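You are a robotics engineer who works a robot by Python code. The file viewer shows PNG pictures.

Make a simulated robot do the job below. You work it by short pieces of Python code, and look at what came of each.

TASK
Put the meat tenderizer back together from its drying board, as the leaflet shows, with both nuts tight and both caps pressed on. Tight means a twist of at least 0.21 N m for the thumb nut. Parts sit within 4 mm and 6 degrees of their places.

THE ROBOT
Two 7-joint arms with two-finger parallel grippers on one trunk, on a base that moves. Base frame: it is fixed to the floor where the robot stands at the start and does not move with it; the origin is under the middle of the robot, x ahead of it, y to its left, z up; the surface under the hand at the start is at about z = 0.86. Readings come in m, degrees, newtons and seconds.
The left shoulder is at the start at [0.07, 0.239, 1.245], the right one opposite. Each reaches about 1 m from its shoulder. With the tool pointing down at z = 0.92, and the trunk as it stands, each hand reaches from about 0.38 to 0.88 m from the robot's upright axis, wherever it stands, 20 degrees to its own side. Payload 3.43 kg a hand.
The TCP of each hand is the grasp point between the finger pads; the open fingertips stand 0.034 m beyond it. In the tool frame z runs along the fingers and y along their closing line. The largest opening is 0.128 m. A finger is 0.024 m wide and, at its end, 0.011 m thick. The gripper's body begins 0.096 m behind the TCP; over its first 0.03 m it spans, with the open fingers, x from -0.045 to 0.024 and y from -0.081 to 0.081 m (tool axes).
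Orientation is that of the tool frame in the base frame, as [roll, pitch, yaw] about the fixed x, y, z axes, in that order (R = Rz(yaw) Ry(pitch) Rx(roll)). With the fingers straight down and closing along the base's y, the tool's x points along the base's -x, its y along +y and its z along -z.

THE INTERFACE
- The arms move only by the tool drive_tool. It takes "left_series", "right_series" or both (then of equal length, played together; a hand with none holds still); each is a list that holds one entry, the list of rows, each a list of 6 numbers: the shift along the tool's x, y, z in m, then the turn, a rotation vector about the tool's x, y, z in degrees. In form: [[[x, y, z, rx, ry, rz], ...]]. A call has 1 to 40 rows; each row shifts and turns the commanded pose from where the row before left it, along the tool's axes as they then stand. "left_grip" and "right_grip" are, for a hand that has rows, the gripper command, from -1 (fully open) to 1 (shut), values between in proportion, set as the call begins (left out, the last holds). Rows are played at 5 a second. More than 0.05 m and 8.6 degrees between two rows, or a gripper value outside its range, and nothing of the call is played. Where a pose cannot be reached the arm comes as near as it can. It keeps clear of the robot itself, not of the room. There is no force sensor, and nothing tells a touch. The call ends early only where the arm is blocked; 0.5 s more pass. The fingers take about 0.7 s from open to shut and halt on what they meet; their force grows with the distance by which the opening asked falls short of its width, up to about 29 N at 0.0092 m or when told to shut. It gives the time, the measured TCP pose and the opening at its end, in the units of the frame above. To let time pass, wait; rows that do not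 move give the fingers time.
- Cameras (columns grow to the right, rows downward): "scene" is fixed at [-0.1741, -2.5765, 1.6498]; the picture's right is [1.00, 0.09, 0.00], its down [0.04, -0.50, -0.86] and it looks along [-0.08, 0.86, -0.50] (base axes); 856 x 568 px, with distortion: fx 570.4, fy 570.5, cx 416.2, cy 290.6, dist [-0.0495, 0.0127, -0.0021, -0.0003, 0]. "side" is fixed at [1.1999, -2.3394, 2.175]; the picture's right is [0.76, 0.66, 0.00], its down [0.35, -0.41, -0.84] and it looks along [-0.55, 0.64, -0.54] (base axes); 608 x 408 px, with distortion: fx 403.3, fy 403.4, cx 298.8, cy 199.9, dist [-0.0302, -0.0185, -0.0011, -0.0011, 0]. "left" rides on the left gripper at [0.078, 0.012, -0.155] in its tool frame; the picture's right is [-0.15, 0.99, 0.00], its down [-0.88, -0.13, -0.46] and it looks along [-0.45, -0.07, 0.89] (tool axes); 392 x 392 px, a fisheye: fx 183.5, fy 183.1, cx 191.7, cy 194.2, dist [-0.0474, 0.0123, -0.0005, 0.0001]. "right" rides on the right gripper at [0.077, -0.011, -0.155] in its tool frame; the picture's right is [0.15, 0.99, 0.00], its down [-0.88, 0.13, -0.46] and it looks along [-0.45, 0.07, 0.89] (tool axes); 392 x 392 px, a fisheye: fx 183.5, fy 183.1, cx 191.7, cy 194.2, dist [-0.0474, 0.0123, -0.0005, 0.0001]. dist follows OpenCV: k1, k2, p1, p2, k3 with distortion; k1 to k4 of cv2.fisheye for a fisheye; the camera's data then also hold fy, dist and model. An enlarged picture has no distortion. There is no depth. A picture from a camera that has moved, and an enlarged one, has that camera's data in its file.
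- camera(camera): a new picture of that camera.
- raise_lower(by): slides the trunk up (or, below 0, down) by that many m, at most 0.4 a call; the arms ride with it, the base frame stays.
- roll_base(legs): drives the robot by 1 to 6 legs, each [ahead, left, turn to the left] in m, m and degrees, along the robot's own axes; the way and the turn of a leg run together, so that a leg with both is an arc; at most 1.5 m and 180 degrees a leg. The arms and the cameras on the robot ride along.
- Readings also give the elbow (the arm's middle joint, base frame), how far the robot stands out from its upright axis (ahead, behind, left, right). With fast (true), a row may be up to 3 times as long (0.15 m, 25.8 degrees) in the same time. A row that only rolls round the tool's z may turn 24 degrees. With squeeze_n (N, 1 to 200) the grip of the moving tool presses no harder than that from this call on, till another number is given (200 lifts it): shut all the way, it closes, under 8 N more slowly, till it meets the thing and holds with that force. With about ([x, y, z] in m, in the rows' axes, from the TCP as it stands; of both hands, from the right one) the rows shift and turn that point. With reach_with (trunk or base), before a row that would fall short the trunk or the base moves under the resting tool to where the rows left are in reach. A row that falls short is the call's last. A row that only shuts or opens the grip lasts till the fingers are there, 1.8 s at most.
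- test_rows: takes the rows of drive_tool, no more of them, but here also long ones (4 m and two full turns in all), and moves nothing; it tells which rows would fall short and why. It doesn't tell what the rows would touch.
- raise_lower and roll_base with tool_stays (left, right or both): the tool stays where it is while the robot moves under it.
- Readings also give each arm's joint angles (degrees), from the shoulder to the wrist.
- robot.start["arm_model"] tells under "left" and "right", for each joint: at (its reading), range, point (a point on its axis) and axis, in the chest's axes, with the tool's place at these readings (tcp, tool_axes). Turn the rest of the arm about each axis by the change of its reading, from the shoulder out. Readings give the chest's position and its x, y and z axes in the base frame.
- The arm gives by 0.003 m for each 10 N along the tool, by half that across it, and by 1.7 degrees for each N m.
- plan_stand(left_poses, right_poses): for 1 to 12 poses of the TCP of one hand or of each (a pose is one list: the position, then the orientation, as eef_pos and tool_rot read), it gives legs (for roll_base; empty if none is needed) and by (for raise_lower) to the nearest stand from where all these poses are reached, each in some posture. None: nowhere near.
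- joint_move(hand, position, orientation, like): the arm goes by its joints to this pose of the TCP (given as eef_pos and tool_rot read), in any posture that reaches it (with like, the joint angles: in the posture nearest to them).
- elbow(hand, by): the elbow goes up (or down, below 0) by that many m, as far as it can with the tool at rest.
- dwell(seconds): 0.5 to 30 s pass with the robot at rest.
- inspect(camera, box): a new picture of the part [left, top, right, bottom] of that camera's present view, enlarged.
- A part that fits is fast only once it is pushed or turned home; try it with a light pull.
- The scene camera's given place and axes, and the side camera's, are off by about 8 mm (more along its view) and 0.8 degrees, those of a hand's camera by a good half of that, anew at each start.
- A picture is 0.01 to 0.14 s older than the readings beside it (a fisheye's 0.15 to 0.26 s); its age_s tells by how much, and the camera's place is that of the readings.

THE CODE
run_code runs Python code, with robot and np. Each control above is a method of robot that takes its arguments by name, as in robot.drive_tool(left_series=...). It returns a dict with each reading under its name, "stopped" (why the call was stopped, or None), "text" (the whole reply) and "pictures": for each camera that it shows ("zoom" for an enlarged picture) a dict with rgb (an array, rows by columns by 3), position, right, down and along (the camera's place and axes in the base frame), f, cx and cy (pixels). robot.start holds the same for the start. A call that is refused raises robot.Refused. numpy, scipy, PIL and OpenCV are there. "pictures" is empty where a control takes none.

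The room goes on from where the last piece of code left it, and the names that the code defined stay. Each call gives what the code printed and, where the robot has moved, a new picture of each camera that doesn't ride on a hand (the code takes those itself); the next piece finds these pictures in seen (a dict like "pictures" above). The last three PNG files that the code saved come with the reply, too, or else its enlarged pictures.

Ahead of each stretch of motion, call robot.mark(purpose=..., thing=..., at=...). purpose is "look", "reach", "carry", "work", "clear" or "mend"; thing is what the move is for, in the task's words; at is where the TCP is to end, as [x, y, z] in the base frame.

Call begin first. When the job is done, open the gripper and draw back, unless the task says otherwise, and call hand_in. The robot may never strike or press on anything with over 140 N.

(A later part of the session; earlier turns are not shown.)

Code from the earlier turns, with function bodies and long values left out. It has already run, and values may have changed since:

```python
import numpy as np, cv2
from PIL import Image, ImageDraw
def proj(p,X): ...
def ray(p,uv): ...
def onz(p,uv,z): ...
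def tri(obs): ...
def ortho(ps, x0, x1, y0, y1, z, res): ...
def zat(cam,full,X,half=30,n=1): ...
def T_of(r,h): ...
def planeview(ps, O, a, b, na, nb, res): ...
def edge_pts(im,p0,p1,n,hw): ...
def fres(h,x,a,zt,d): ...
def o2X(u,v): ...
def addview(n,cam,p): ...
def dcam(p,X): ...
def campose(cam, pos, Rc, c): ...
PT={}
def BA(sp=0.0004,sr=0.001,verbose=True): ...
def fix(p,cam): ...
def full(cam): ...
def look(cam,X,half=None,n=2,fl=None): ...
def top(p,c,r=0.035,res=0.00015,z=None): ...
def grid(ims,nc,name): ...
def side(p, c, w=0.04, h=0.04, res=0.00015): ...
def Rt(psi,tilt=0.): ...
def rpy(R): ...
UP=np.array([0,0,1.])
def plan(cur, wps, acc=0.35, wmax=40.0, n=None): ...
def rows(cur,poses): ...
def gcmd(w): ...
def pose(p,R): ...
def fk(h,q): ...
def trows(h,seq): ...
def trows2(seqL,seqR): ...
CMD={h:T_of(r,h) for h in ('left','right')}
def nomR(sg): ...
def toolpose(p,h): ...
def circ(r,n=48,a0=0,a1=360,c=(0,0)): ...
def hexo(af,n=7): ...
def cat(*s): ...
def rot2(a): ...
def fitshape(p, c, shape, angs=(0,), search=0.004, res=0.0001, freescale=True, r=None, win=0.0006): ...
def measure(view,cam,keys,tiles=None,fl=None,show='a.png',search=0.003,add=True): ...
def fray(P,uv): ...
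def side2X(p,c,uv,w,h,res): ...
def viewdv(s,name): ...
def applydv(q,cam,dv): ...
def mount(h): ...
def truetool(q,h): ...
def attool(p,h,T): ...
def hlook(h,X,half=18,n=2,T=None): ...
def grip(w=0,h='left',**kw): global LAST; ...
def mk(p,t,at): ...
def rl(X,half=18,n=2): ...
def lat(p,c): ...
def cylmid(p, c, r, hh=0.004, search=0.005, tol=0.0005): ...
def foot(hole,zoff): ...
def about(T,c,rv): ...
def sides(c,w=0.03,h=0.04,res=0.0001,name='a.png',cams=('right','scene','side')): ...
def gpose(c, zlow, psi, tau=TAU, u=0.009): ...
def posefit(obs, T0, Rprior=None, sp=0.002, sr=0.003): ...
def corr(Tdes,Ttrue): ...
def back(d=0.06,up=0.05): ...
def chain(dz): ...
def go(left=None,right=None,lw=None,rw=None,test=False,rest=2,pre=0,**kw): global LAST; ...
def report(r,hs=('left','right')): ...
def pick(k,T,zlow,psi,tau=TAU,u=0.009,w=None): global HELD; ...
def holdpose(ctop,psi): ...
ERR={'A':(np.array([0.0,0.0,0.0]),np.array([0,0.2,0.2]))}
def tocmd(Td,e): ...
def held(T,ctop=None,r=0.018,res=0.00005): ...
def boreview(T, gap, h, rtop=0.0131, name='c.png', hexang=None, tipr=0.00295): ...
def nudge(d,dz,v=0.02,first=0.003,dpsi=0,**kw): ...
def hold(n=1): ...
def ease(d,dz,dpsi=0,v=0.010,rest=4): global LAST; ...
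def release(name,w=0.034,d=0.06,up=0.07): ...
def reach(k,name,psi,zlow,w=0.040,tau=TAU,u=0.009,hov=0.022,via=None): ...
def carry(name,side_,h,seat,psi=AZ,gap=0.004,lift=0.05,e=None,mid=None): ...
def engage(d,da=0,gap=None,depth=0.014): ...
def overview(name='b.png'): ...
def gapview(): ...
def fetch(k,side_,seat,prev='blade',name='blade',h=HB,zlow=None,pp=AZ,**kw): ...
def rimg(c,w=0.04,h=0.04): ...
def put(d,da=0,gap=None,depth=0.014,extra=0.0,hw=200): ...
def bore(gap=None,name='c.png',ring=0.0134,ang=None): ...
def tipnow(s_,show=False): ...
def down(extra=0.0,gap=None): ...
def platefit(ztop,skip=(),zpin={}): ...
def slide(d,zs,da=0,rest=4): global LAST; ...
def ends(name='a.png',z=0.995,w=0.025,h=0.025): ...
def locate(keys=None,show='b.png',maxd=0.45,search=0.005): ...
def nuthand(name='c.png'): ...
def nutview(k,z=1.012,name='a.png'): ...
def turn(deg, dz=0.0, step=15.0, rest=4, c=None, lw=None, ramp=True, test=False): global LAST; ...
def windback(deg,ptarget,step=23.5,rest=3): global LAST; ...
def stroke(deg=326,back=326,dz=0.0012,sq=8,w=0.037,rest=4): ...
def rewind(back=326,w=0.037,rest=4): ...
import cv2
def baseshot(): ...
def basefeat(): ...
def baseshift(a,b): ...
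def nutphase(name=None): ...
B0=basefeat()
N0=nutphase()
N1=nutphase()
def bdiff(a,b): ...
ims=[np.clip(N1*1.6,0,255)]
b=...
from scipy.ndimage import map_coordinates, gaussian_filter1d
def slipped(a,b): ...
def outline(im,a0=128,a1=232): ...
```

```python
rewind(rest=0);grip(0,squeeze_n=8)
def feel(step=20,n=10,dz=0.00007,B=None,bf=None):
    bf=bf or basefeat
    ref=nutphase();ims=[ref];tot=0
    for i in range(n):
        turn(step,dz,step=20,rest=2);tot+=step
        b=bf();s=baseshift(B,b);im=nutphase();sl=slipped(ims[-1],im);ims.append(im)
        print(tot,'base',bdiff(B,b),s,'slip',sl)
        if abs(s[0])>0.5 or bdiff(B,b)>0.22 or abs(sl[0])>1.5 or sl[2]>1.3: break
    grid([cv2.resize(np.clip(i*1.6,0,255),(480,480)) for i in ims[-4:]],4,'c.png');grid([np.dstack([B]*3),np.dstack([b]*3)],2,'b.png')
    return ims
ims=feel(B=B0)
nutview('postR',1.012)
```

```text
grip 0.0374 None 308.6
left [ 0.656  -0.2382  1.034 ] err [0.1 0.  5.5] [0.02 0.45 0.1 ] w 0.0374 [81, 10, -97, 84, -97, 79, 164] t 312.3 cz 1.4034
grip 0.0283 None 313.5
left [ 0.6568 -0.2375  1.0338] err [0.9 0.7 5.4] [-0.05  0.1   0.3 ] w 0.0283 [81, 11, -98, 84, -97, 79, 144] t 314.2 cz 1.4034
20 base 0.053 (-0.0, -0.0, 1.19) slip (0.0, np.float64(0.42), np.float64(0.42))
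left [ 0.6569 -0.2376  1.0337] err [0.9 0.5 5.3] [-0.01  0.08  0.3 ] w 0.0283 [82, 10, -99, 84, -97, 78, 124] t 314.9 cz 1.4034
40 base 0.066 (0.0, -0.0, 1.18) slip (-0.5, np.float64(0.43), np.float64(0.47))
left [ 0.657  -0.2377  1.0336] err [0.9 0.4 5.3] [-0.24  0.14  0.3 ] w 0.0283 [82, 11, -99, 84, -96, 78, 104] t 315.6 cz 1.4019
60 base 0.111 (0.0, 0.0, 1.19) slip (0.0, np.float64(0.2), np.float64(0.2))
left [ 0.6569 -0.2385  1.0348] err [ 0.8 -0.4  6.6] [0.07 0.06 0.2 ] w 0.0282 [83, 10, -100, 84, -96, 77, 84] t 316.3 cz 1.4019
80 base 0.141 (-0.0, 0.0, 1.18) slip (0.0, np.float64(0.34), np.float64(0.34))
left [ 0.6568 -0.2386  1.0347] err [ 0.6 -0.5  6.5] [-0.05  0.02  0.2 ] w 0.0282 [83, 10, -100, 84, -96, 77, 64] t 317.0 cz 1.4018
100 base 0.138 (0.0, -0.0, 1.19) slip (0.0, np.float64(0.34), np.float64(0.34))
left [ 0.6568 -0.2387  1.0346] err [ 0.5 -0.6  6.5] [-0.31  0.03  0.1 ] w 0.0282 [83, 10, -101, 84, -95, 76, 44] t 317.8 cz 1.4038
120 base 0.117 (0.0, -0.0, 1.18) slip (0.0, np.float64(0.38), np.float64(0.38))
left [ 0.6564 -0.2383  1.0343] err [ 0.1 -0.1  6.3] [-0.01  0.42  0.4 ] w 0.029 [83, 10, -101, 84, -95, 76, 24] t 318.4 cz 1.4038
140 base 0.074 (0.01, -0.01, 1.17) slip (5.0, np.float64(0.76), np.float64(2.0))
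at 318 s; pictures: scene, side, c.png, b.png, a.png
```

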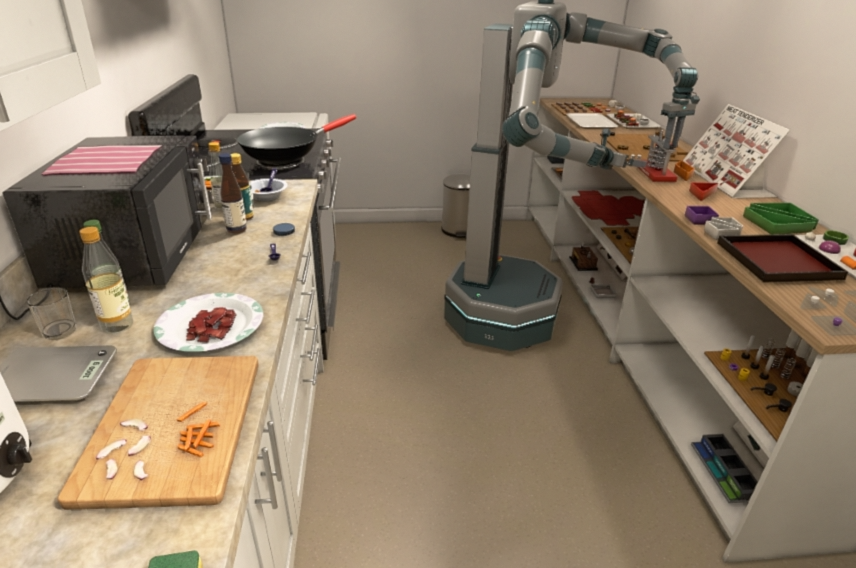

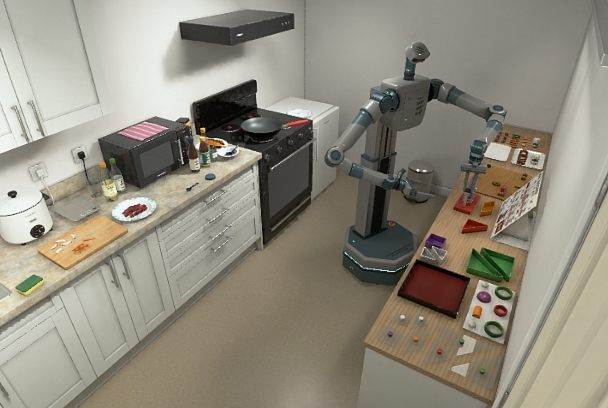

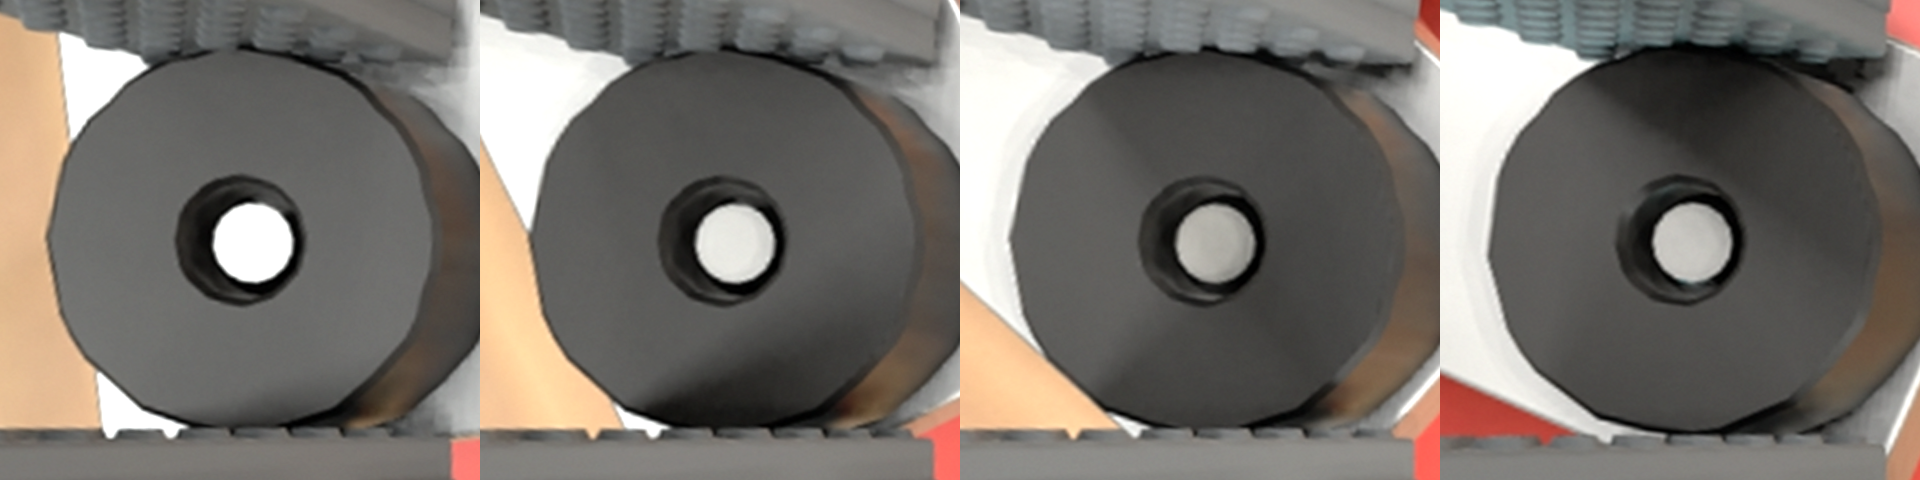

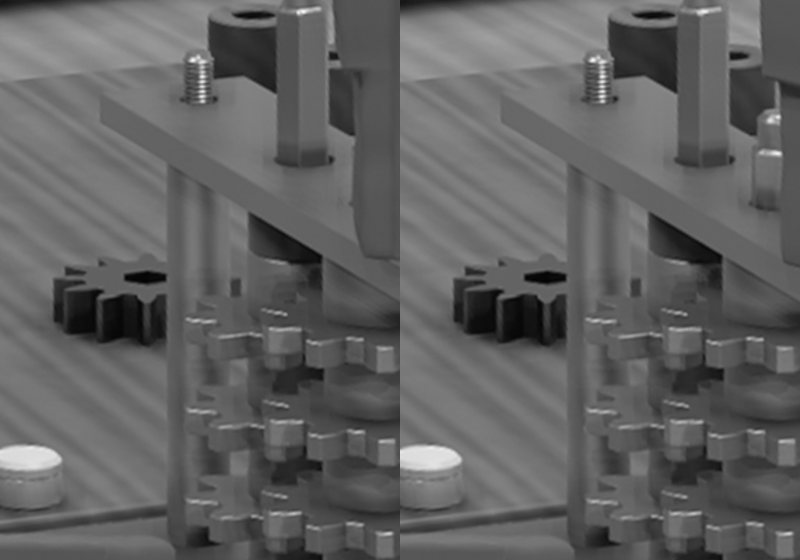

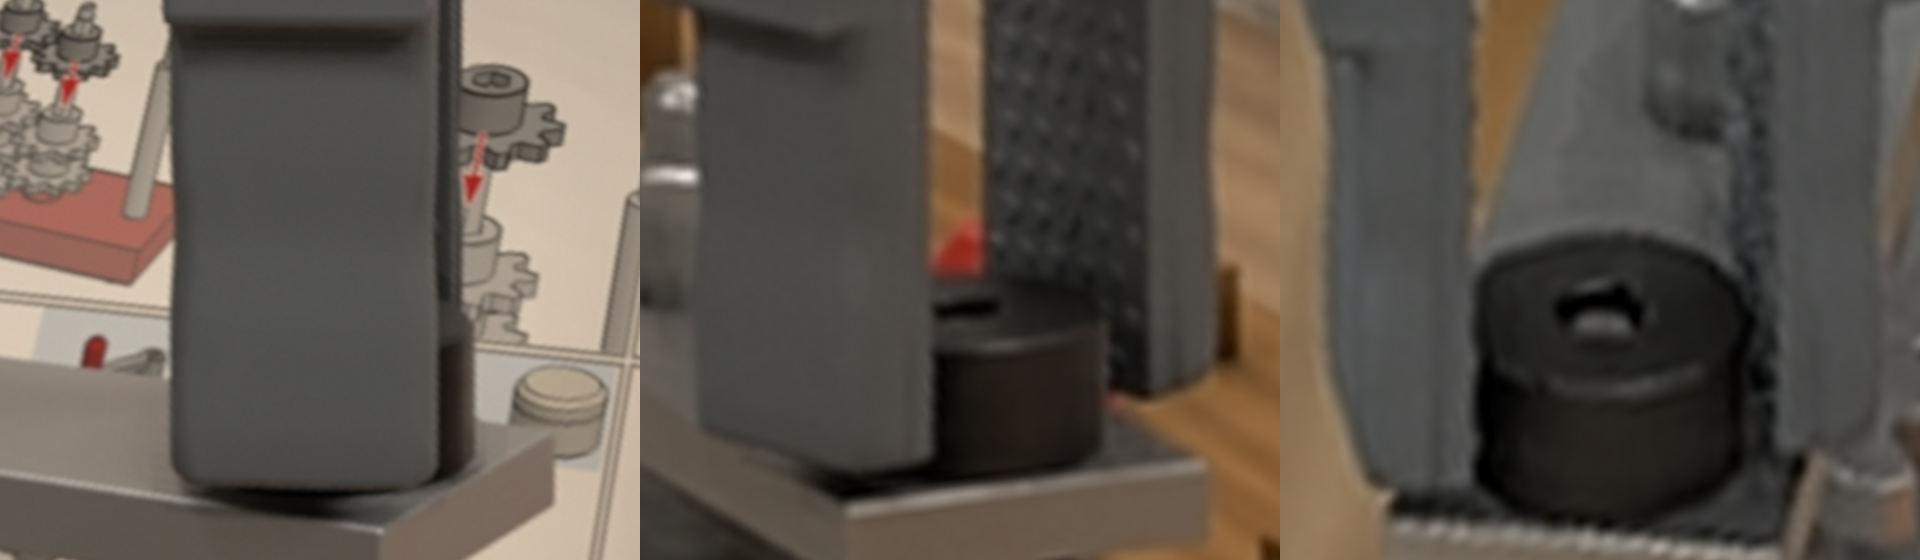

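```python
grip(0,squeeze_n=22)
def tighten(B,bf,step=8,n=4,ref=None):
    ims=[nutphase()]
    for i in range(n):
        turn(step,0,step=8,rest=3)
        b=bf();s=baseshift(B,b);im=nutphase();sl=slipped(ims[-1],im);ims.append(im)
        print('base',bdiff(B,b),s,'slip',sl)
        if abs(s[0])>0.5 or bdiff(B,b)>0.22 or abs(sl[0])>4: break
    grid([cv2.resize(np.clip(i*1.6,0,255),(480,480)) for i in ims[-4:]],4,'c.png');grid([np.dstack([B]*3),np.dstack([b]*3)],2,'b.png')
tighten(B0,basefeat,n=3)
```

```text
grip 0.0285 None 319.2
left [ 0.6564 -0.2381  1.034 ] err [0.1 0.1 6. ] [-0.29  0.32  0.6 ] w 0.0285 [83, 10, -101, 84, -95, 76, 16] t 320.1 cz 1.4038
base 0.068 (0.01, -0.02, 1.16) slip (0.0, np.float64(0.06), np.float64(0.06))
left [ 0.6565 -0.2381  1.034 ] err [0.2 0.1 6. ] [-0.18  0.27  0.3 ] w 0.0285 [83, 10, -101, 84, -95, 76, 8] t 321.0 cz 1.4038
base 0.063 (0.02, -0.02, 1.14) slip (0.0, np.float64(0.16), np.float64(0.16))
left [ 0.6565 -0.238   1.034 ] err [0.2 0.3 6. ] [-0.2   0.38  0.7 ] w 0.0285 [85, 10, -103, 84, -93, 75, 1] t 321.9 cz 1.4004
base 0.063 (0.01, -0.01, 1.15) slip (0.0, np.float64(0.11), np.float64(0.11))
at 322 s; pictures: scene, side, c.png, b.png
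```

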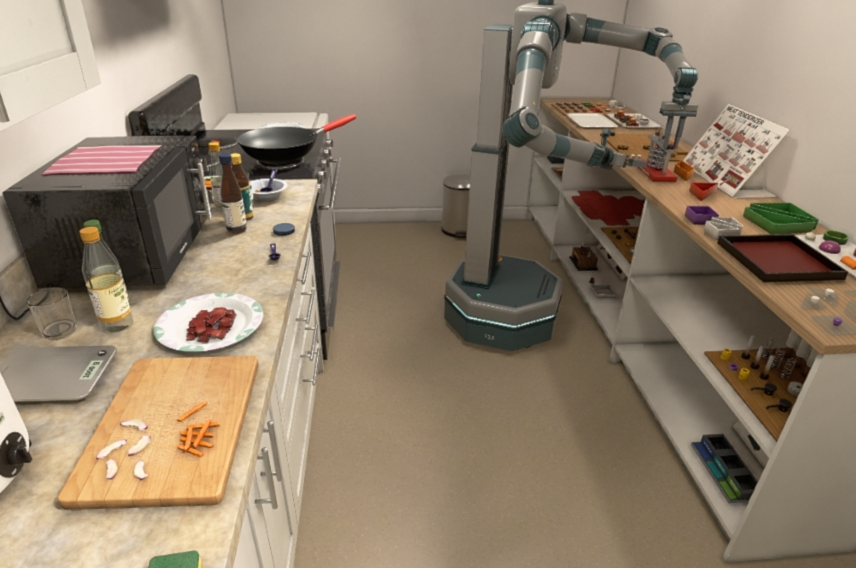

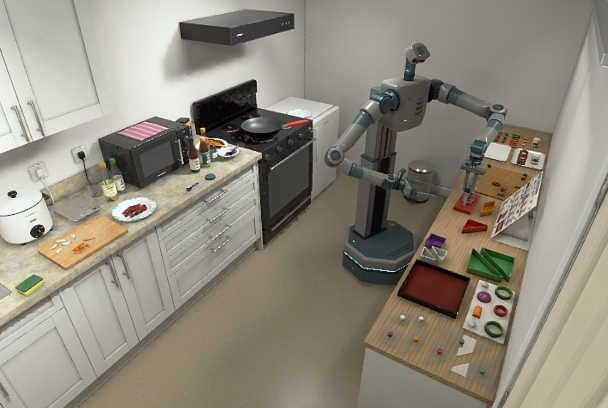

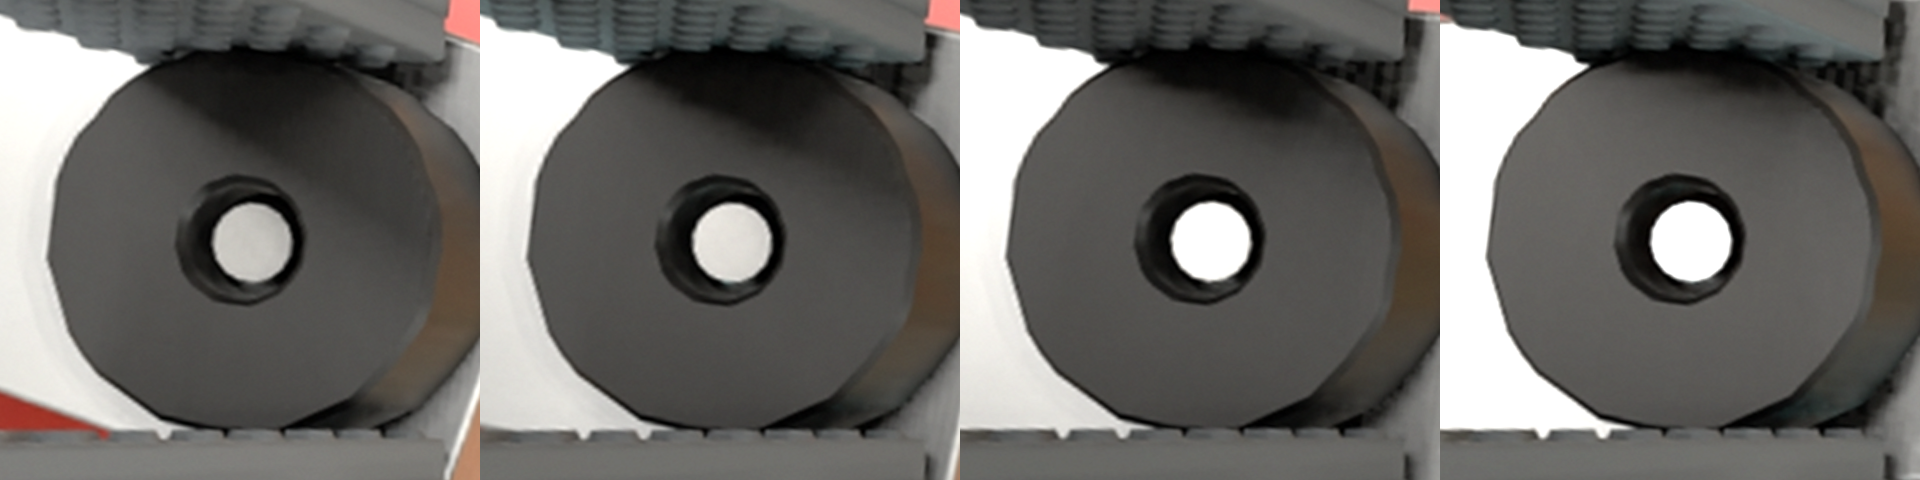

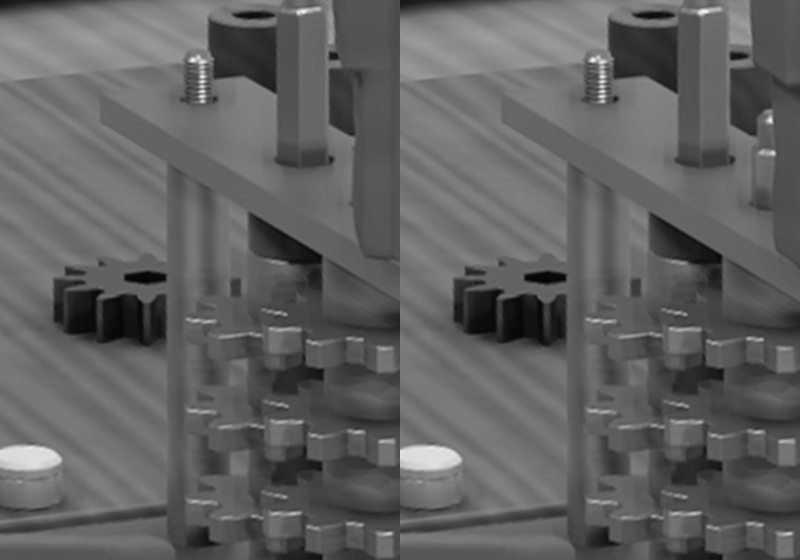

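```python
tighten(B0,basefeat,step=10,n=6)
```

```text
left [ 0.6567 -0.2377  1.034 ] err [0.4 0.6 6. ] [-0.08  0.48  0.4 ] w 0.029 [85, 10, -103, 84, -93, 75, -9] t 323.0 cz 1.4004
base 0.068 (0.02, -0.01, 1.16) slip (4.5, np.float64(0.58), np.float64(2.02))
at 323 s; pictures: scene, side, c.png, b.png
```

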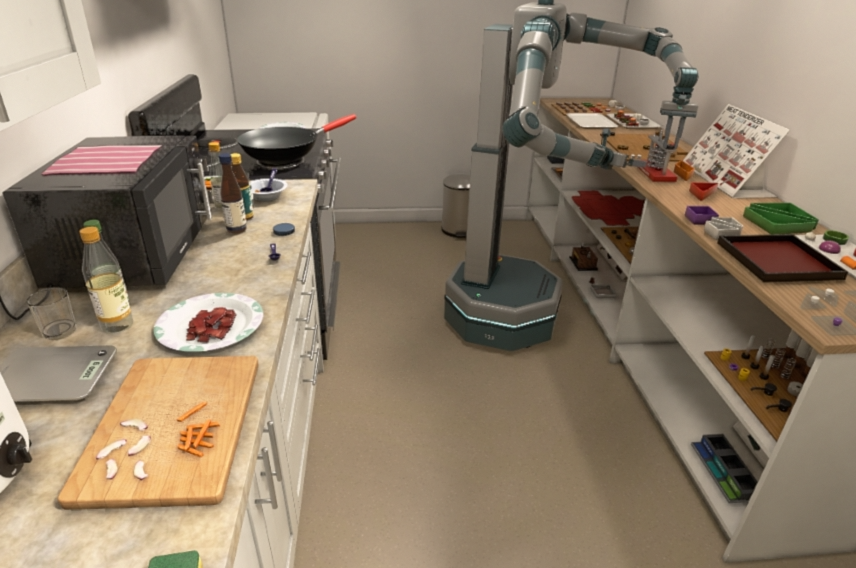

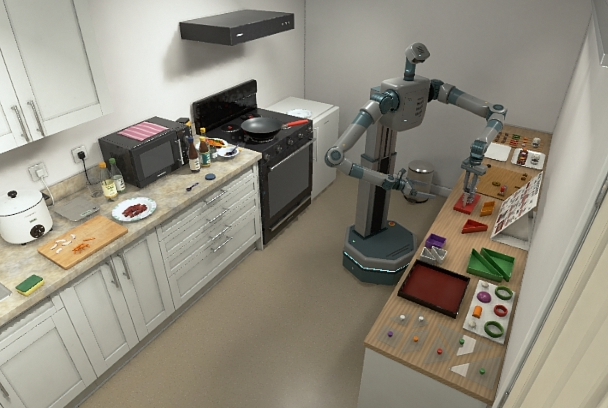

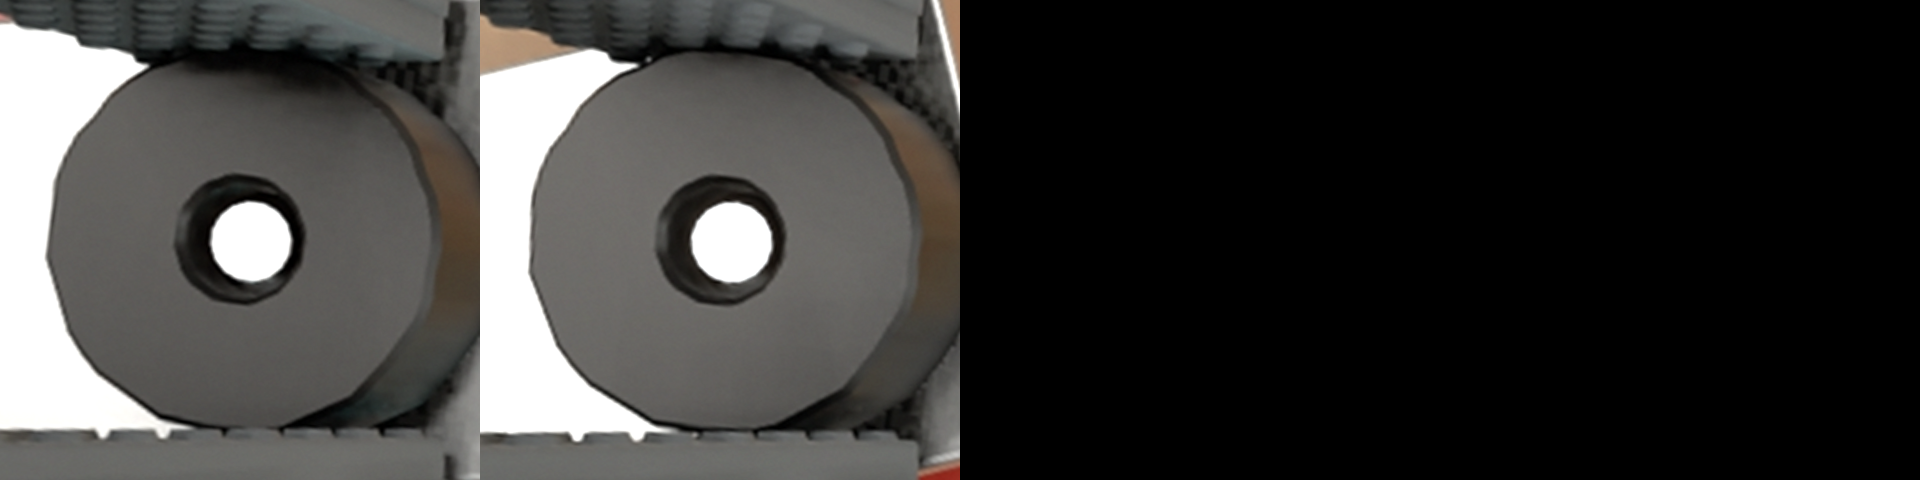

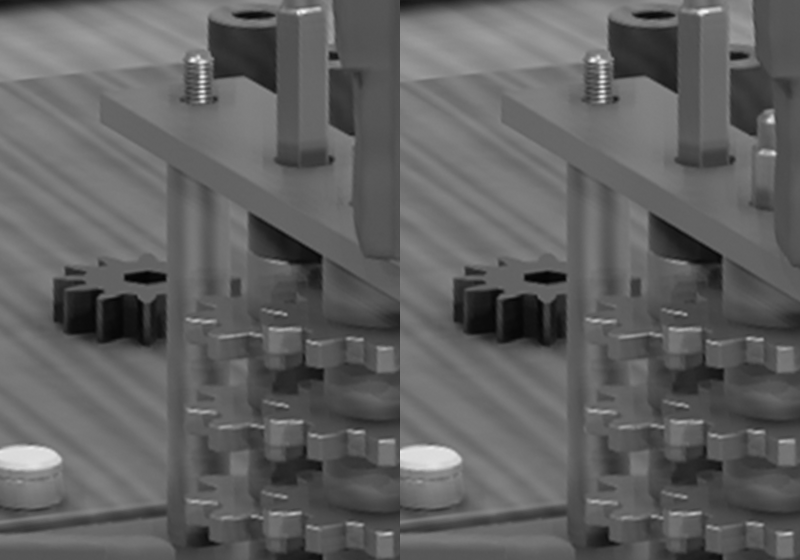

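```python
grip(0,squeeze_n=200)
def tighten(B,bf,step=8,n=4,lim=4):
    ims=[nutphase()]
    for i in range(n):
        turn(step,0,step=12,rest=2)
        b=bf();s=baseshift(B,b);im=nutphase();sl=slipped(ims[-1],im);ims.append(im)
        print('base',bdiff(B,b),s,'slip',sl)
        if abs(s[0])>0.5 or bdiff(B,b)>0.22 or abs(sl[0])>lim: break
    grid([cv2.resize(np.clip(i*1.6,0,255),(480,480)) for i in ims[-4:]],4,'c.png');grid([np.dstack([B]*3),np.dstack([b]*3)],2,'b.png')
tighten(B0,basefeat,step=12,n=4,lim=7)
```

```text
grip 0.0285 None 323.5
left [ 0.6565 -0.2386  1.034 ] err [ 0.2 -0.3  6. ] [0.19 0.59 0.7 ] w 0.0288 [85, 10, -103, 83, -93, 75, -21] t 324.3 cz 1.3999
base 0.071 (0.01, -0.01, 1.15) slip (8.5, np.float64(0.37), np.float64(2.61))
at 324 s; pictures: scene, side, c.png, b.png
```

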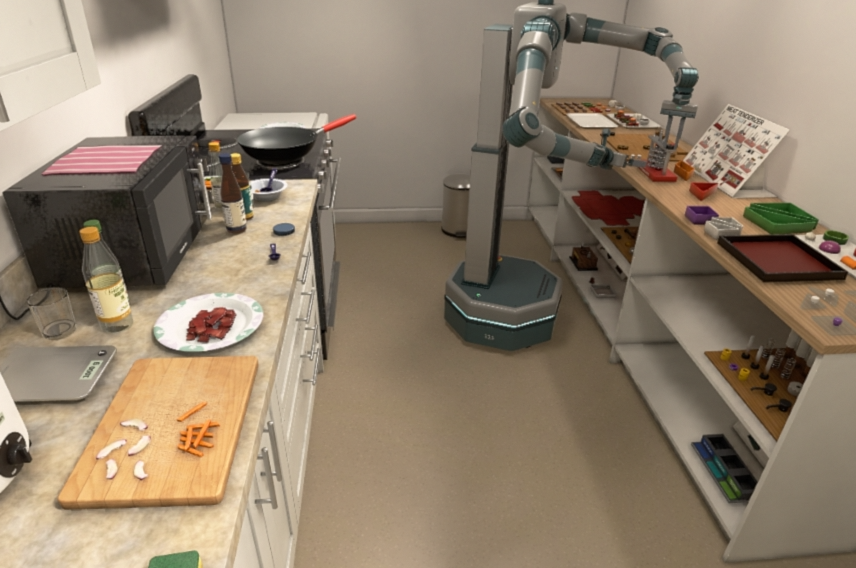

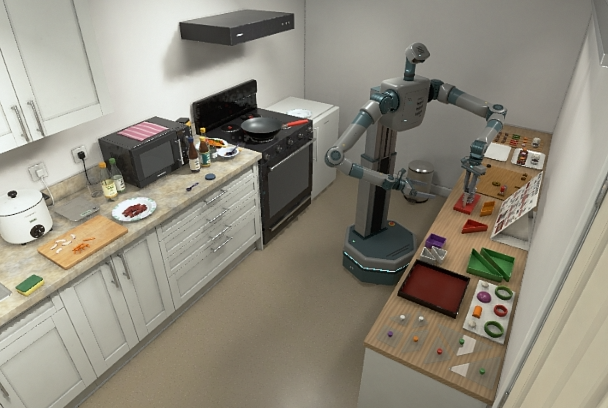

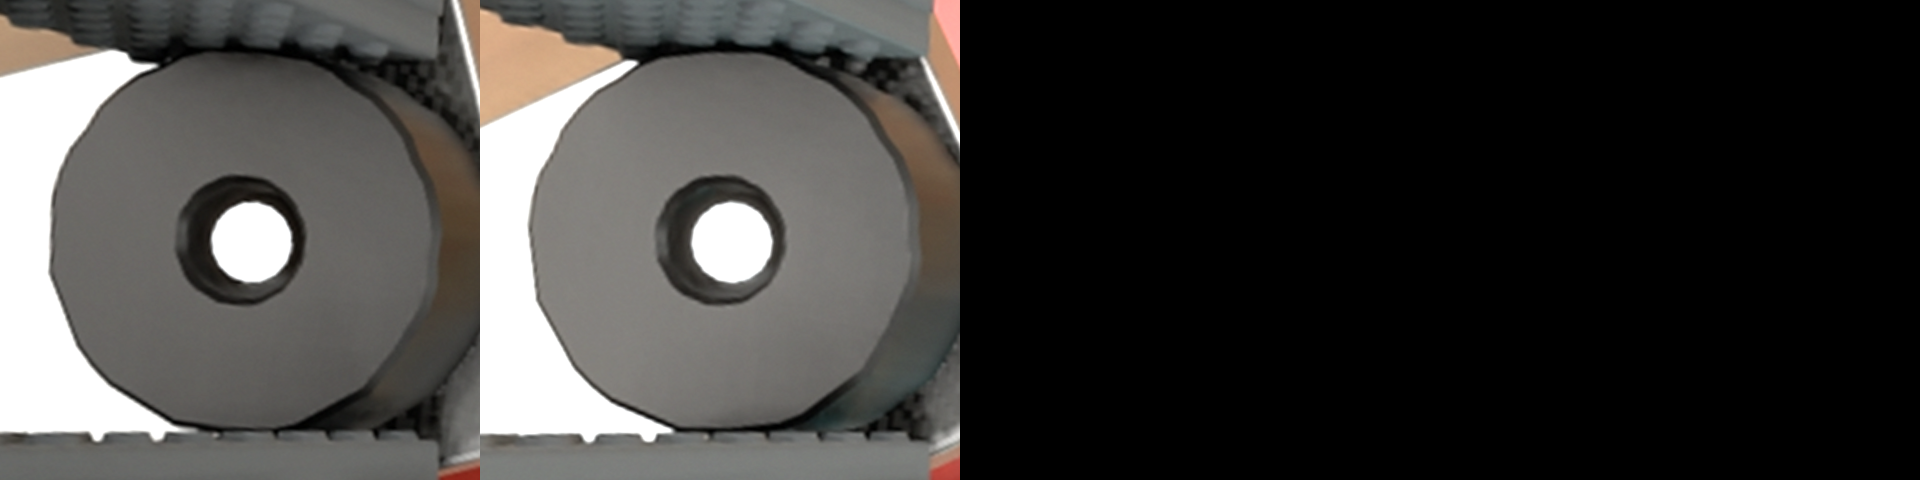

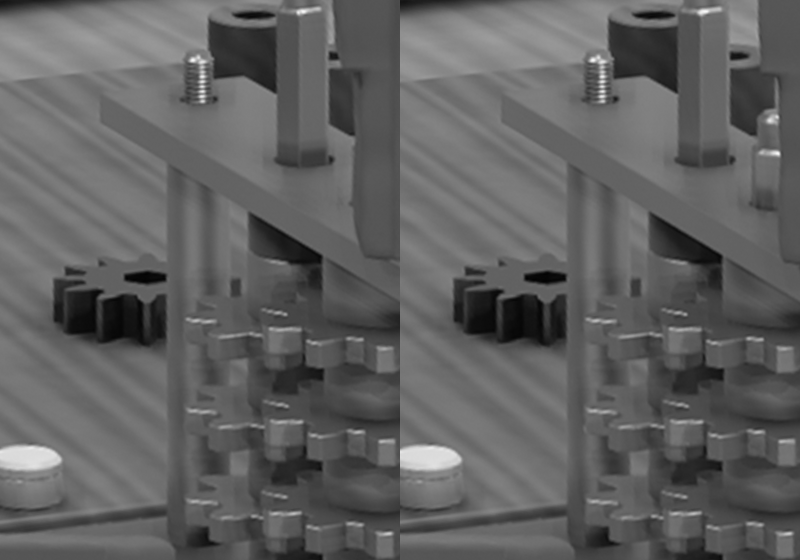

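```python
tighten(B0,basefeat,step=12,n=3,lim=30)
```

```text
left [ 0.657  -0.2367  1.0339] err [0.7 1.7 5.9] [-0.02  0.33  0.3 ] w 0.0278 [85, 10, -103, 84, -93, 75, -33] t 325.2 cz 1.3999
base 0.066 (0.01, -0.01, 1.16) slip (13.0, np.float64(1.01), np.float64(2.91))
left [ 0.6555 -0.2382  1.0325] err [-0.8  0.2  4.5] [-0.03  0.31  0.9 ] w 0.0274 [85, 10, -103, 84, -93, 75, -44] t 325.9 cz 1.3999
base 0.066 (0.01, -0.01, 1.16) slip (7.0, np.float64(0.6), np.float64(2.36))
left [ 0.6555 -0.2383  1.0325] err [-0.7  0.1  4.5] [0.29 0.51 0.9 ] w 0.0274 [85, 10, -103, 83, -93, 75, -56] t 326.6 cz 1.3999
base 0.078 (0.02, -0.02, 1.15) slip (1.5, np.float64(1.53), np.float64(1.65))
at 327 s; pictures: scene, side, c.png, b.png
```

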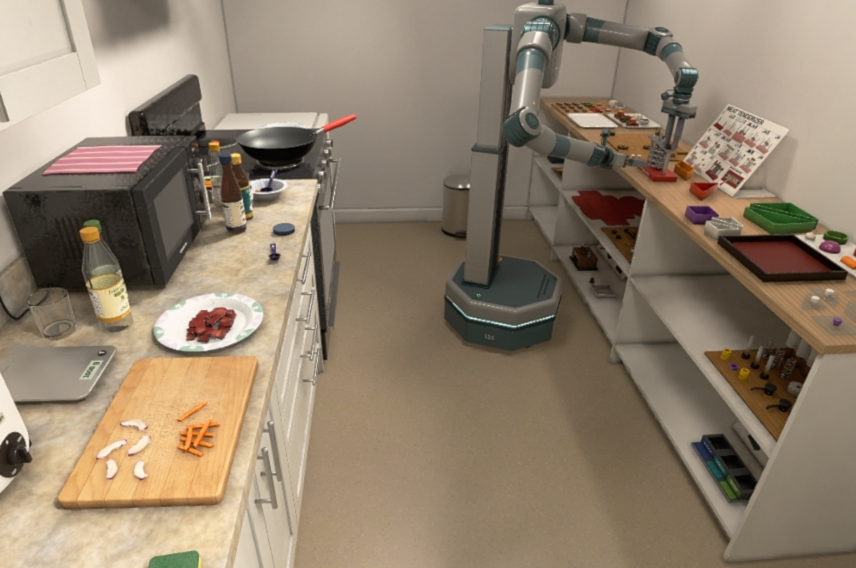

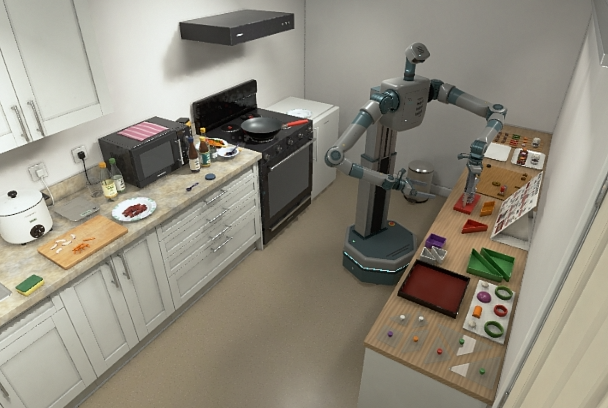

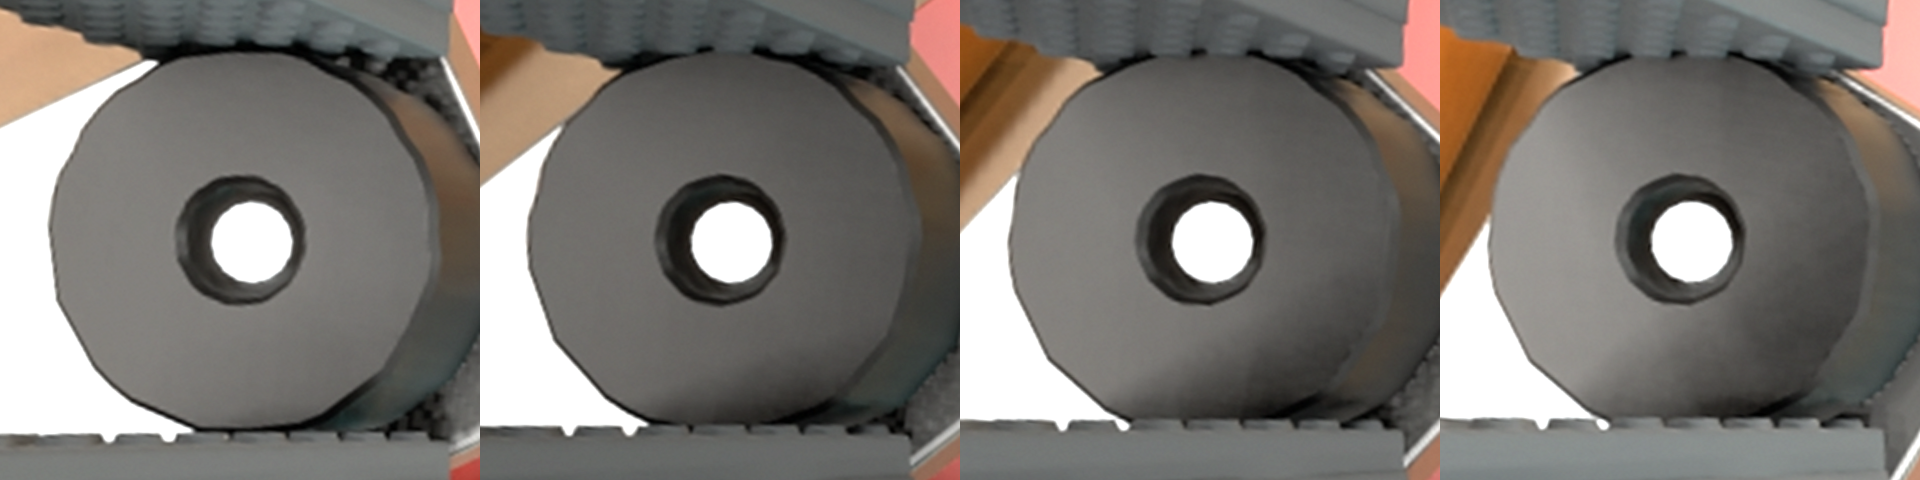

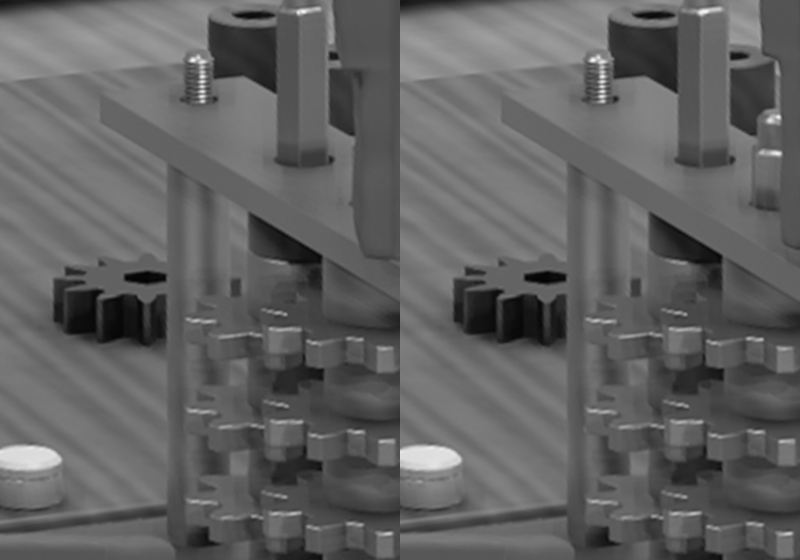

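```python
def handshot():
    return robot.camera(camera='left')['pictures']['left']
def spring(pa,pb):
    # rotation of the hand camera between two pictures, about the tool's z
    ga,gb=[cv2.cvtColor(cv2.resize(p['rgb'],None,fx=3,fy=3,interpolation=cv2.INTER_CUBIC),cv2.COLOR_RGB2GRAY) for p in (pa,pb)]
    a=cv2.goodFeaturesToTrack(ga,600,0.01,12,blockSize=9)
    b,st,e=cv2.calcOpticalFlowPyrLK(ga,gb,a,None,winSize=(31,31),maxLevel=3);ok=st[:,0]==1
    K=np.array([[183.5,0,191.7],[0,183.1,194.2],[0,0,1.]]);D=np.array([-0.0474,0.0123,-0.0005,0.0001])
    M=np.array([[-0.15,0.99,0],[-0.88,-0.13,-0.46],[-0.45,-0.07,0.89]]);u,_,v=np.linalg.svd(M);M=u@v
    def dirs(x):
        x=((x[ok].astype(float)+0.5)/3-0.5);n=cv2.fisheye.undistortPoints(x,K,D)[:,0];d=np.c_[n,np.ones(len(n))];return (d/np.linalg.norm(d,axis=1)[:,None])@M
    da,db=dirs(a),dirs(b);o=np.array([0.078,0.012,-0.155])
    k=da[:,2]>0.3;da,db=da[k],db[k]
    zc=CMD['left'][0][2]+0.005-0.86
    Xa=o+da*((zc+0.155)/da[:,2])[:,None];Xb=o+db*((zc+0.155)/db[:,2])[:,None]
    k=(np.linalg.norm(Xa[:,:2],axis=1)>0.1)&(np.linalg.norm(Xa[:,:2],axis=1)<0.55)
    A,inl=cv2.estimateAffinePartial2D(Xa[k,:2]*1000,Xb[k,:2]*1000,method=cv2.RANSAC,ransacReprojThreshold=0.7)
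    return np.degrees(np.arctan2(A[1,0],A[0,0])).round(3),A[:,2].round(2),int(inl.sum()),int(k.sum())
pa=handshot()
mk('clear','thumb nut',CMD['left'][0]+[0,0,0.06])
r=grip(0.042);report(r,{'left':1})
pb=handshot();print(spring(pa,pb),pb.get('age_s'))
grid([cv2.resize(pa['rgb'],(784,784)),cv2.resize(pb['rgb'],(784,784))],2,'a.png')
```

```text
grip 0.042 None 327.3
left [ 0.6557 -0.2379  1.0325] err [-0.5  0.5  4.5] [0.21 0.46 0.4 ] w 0.042 [85, 10, -103, 84, -93, 75, -57] t 327.3 cz 1.3999
(np.float64(-3.239), array([ 1.91, -1.44]), 35, 325) 0.242
at 327 s; pictures: scene, side, a.png
```

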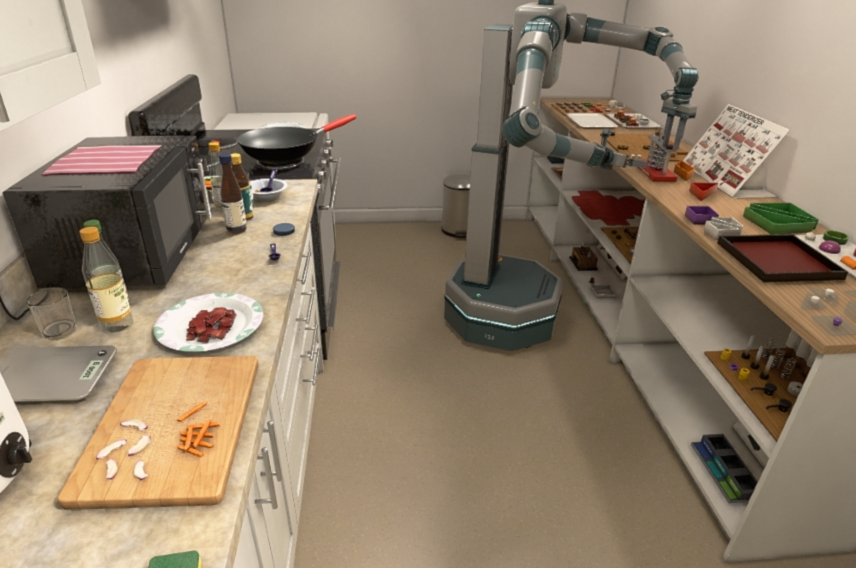

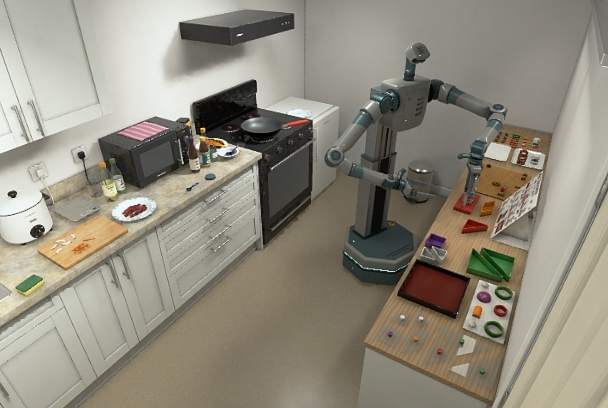

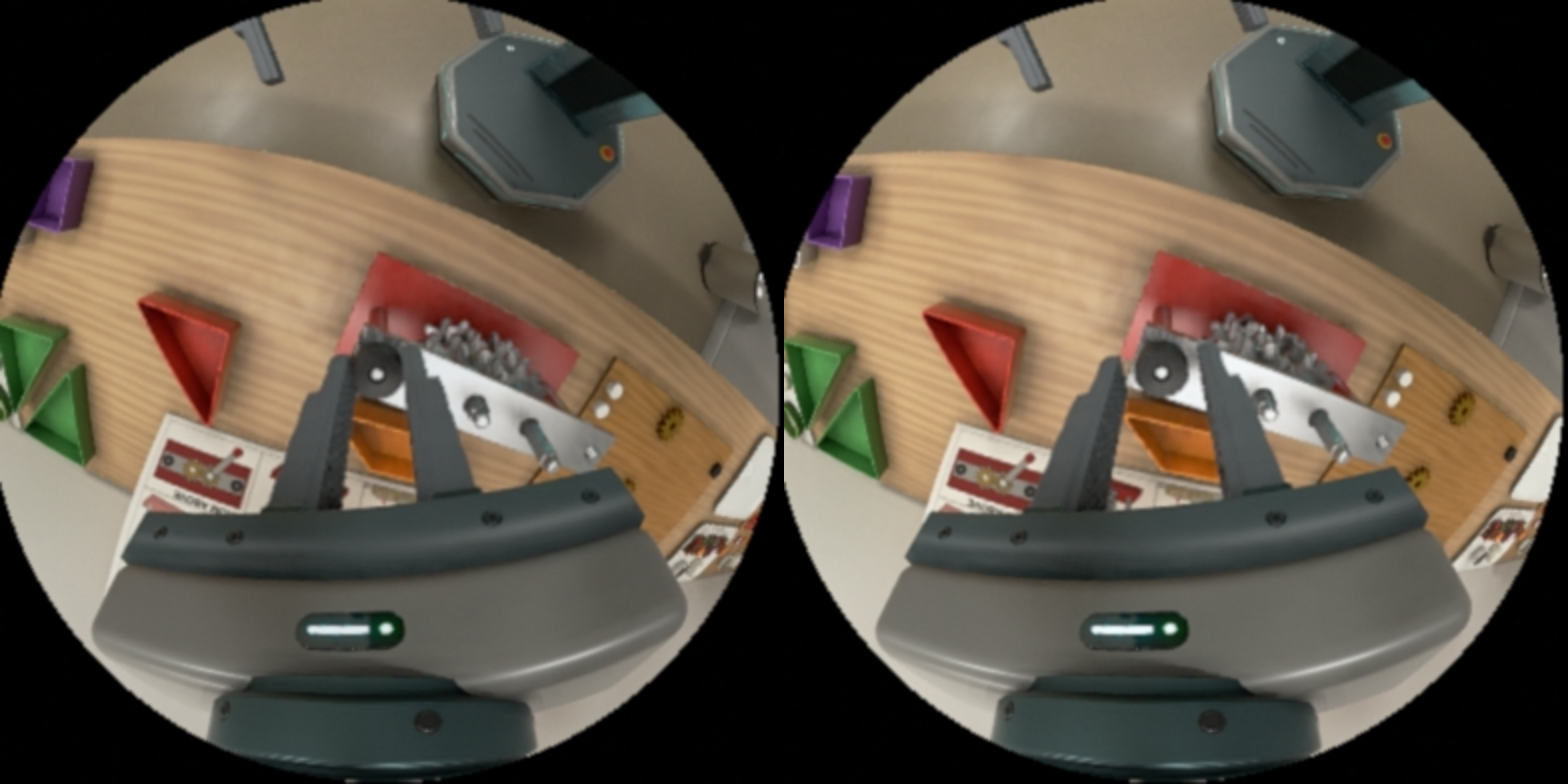

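```python
c=np.array([0.68,0.24,0.88])
Image.fromarray(look('scene',np.array([0.69,0.22,0.89]),half=47,n=3)['rgb']).save('a.png')
Image.fromarray(look('side',np.array([0.69,0.22,0.89]),half=34,n=3)['rgb']).save('b.png')
```

```text
at 327 s; pictures: a.png, b.png
```

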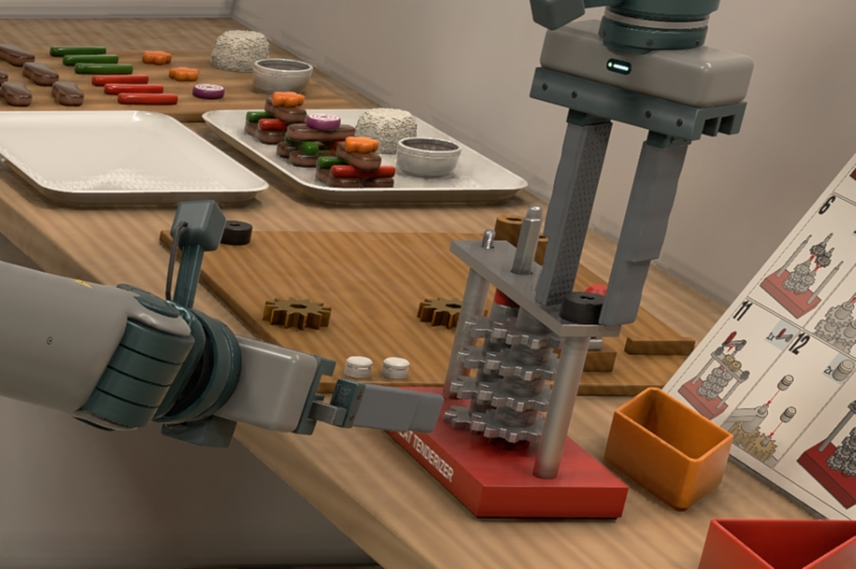

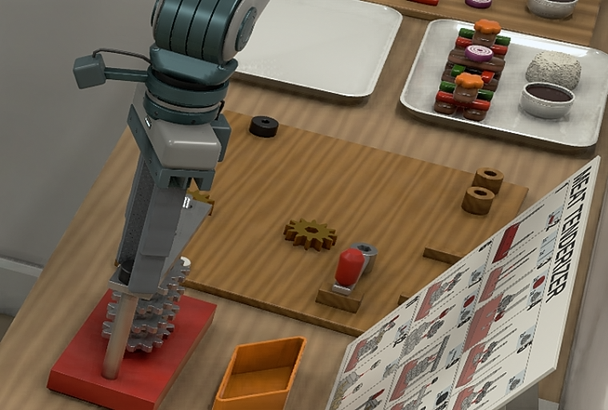

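```python
p0,Q0=CMD['left'];psiA=-5.0;ZN=0.8715
Pg,Qg=tocmd(gpose(PT['nutA'],ZN,psiA,0,0),ERR['B']);Hh=Pg+UP*0.022
def Rv(psi): return tocmd((np.zeros(3),Rt(psi,0)),ERR['N'])[1]
wl=[(p0+UP*0.035,Q0,0.12,0.012),(p0+[-0.02,0.03,0.075],Rv(-135),0.2,0.03),(np.array([0.59,0.05,1.09]),Rv(-80),0.25,0.05),(Hh+UP*0.06,Qg,0.25,0.04),(Hh,Qg,0.1)]
go(left=wl,test=True)
mk('reach','thumb nut',Pg)
go(left=wl,rest=4)
T=locate()
nutview('postR',1.012)
```

```text
24 rows every row is in reach
24 rows left [0.5827 0.4128 0.9294] err [-2.6 -0.   3.9] [-0.35  0.36  0.3 ] w 0.042 [73, 87, -110, 106, -103, 54, 33] t 333.7 cz 1.393
locate ['g1', 'nutA'] true-cmd [-1.36  2.26  3.22] [-0.28  0.29  0.29] sd [0.2  0.16 0.37] max 0.2 | read [-2.4  0.9  3.5]
at 334 s; pictures: scene, side, b.png, a.png
```

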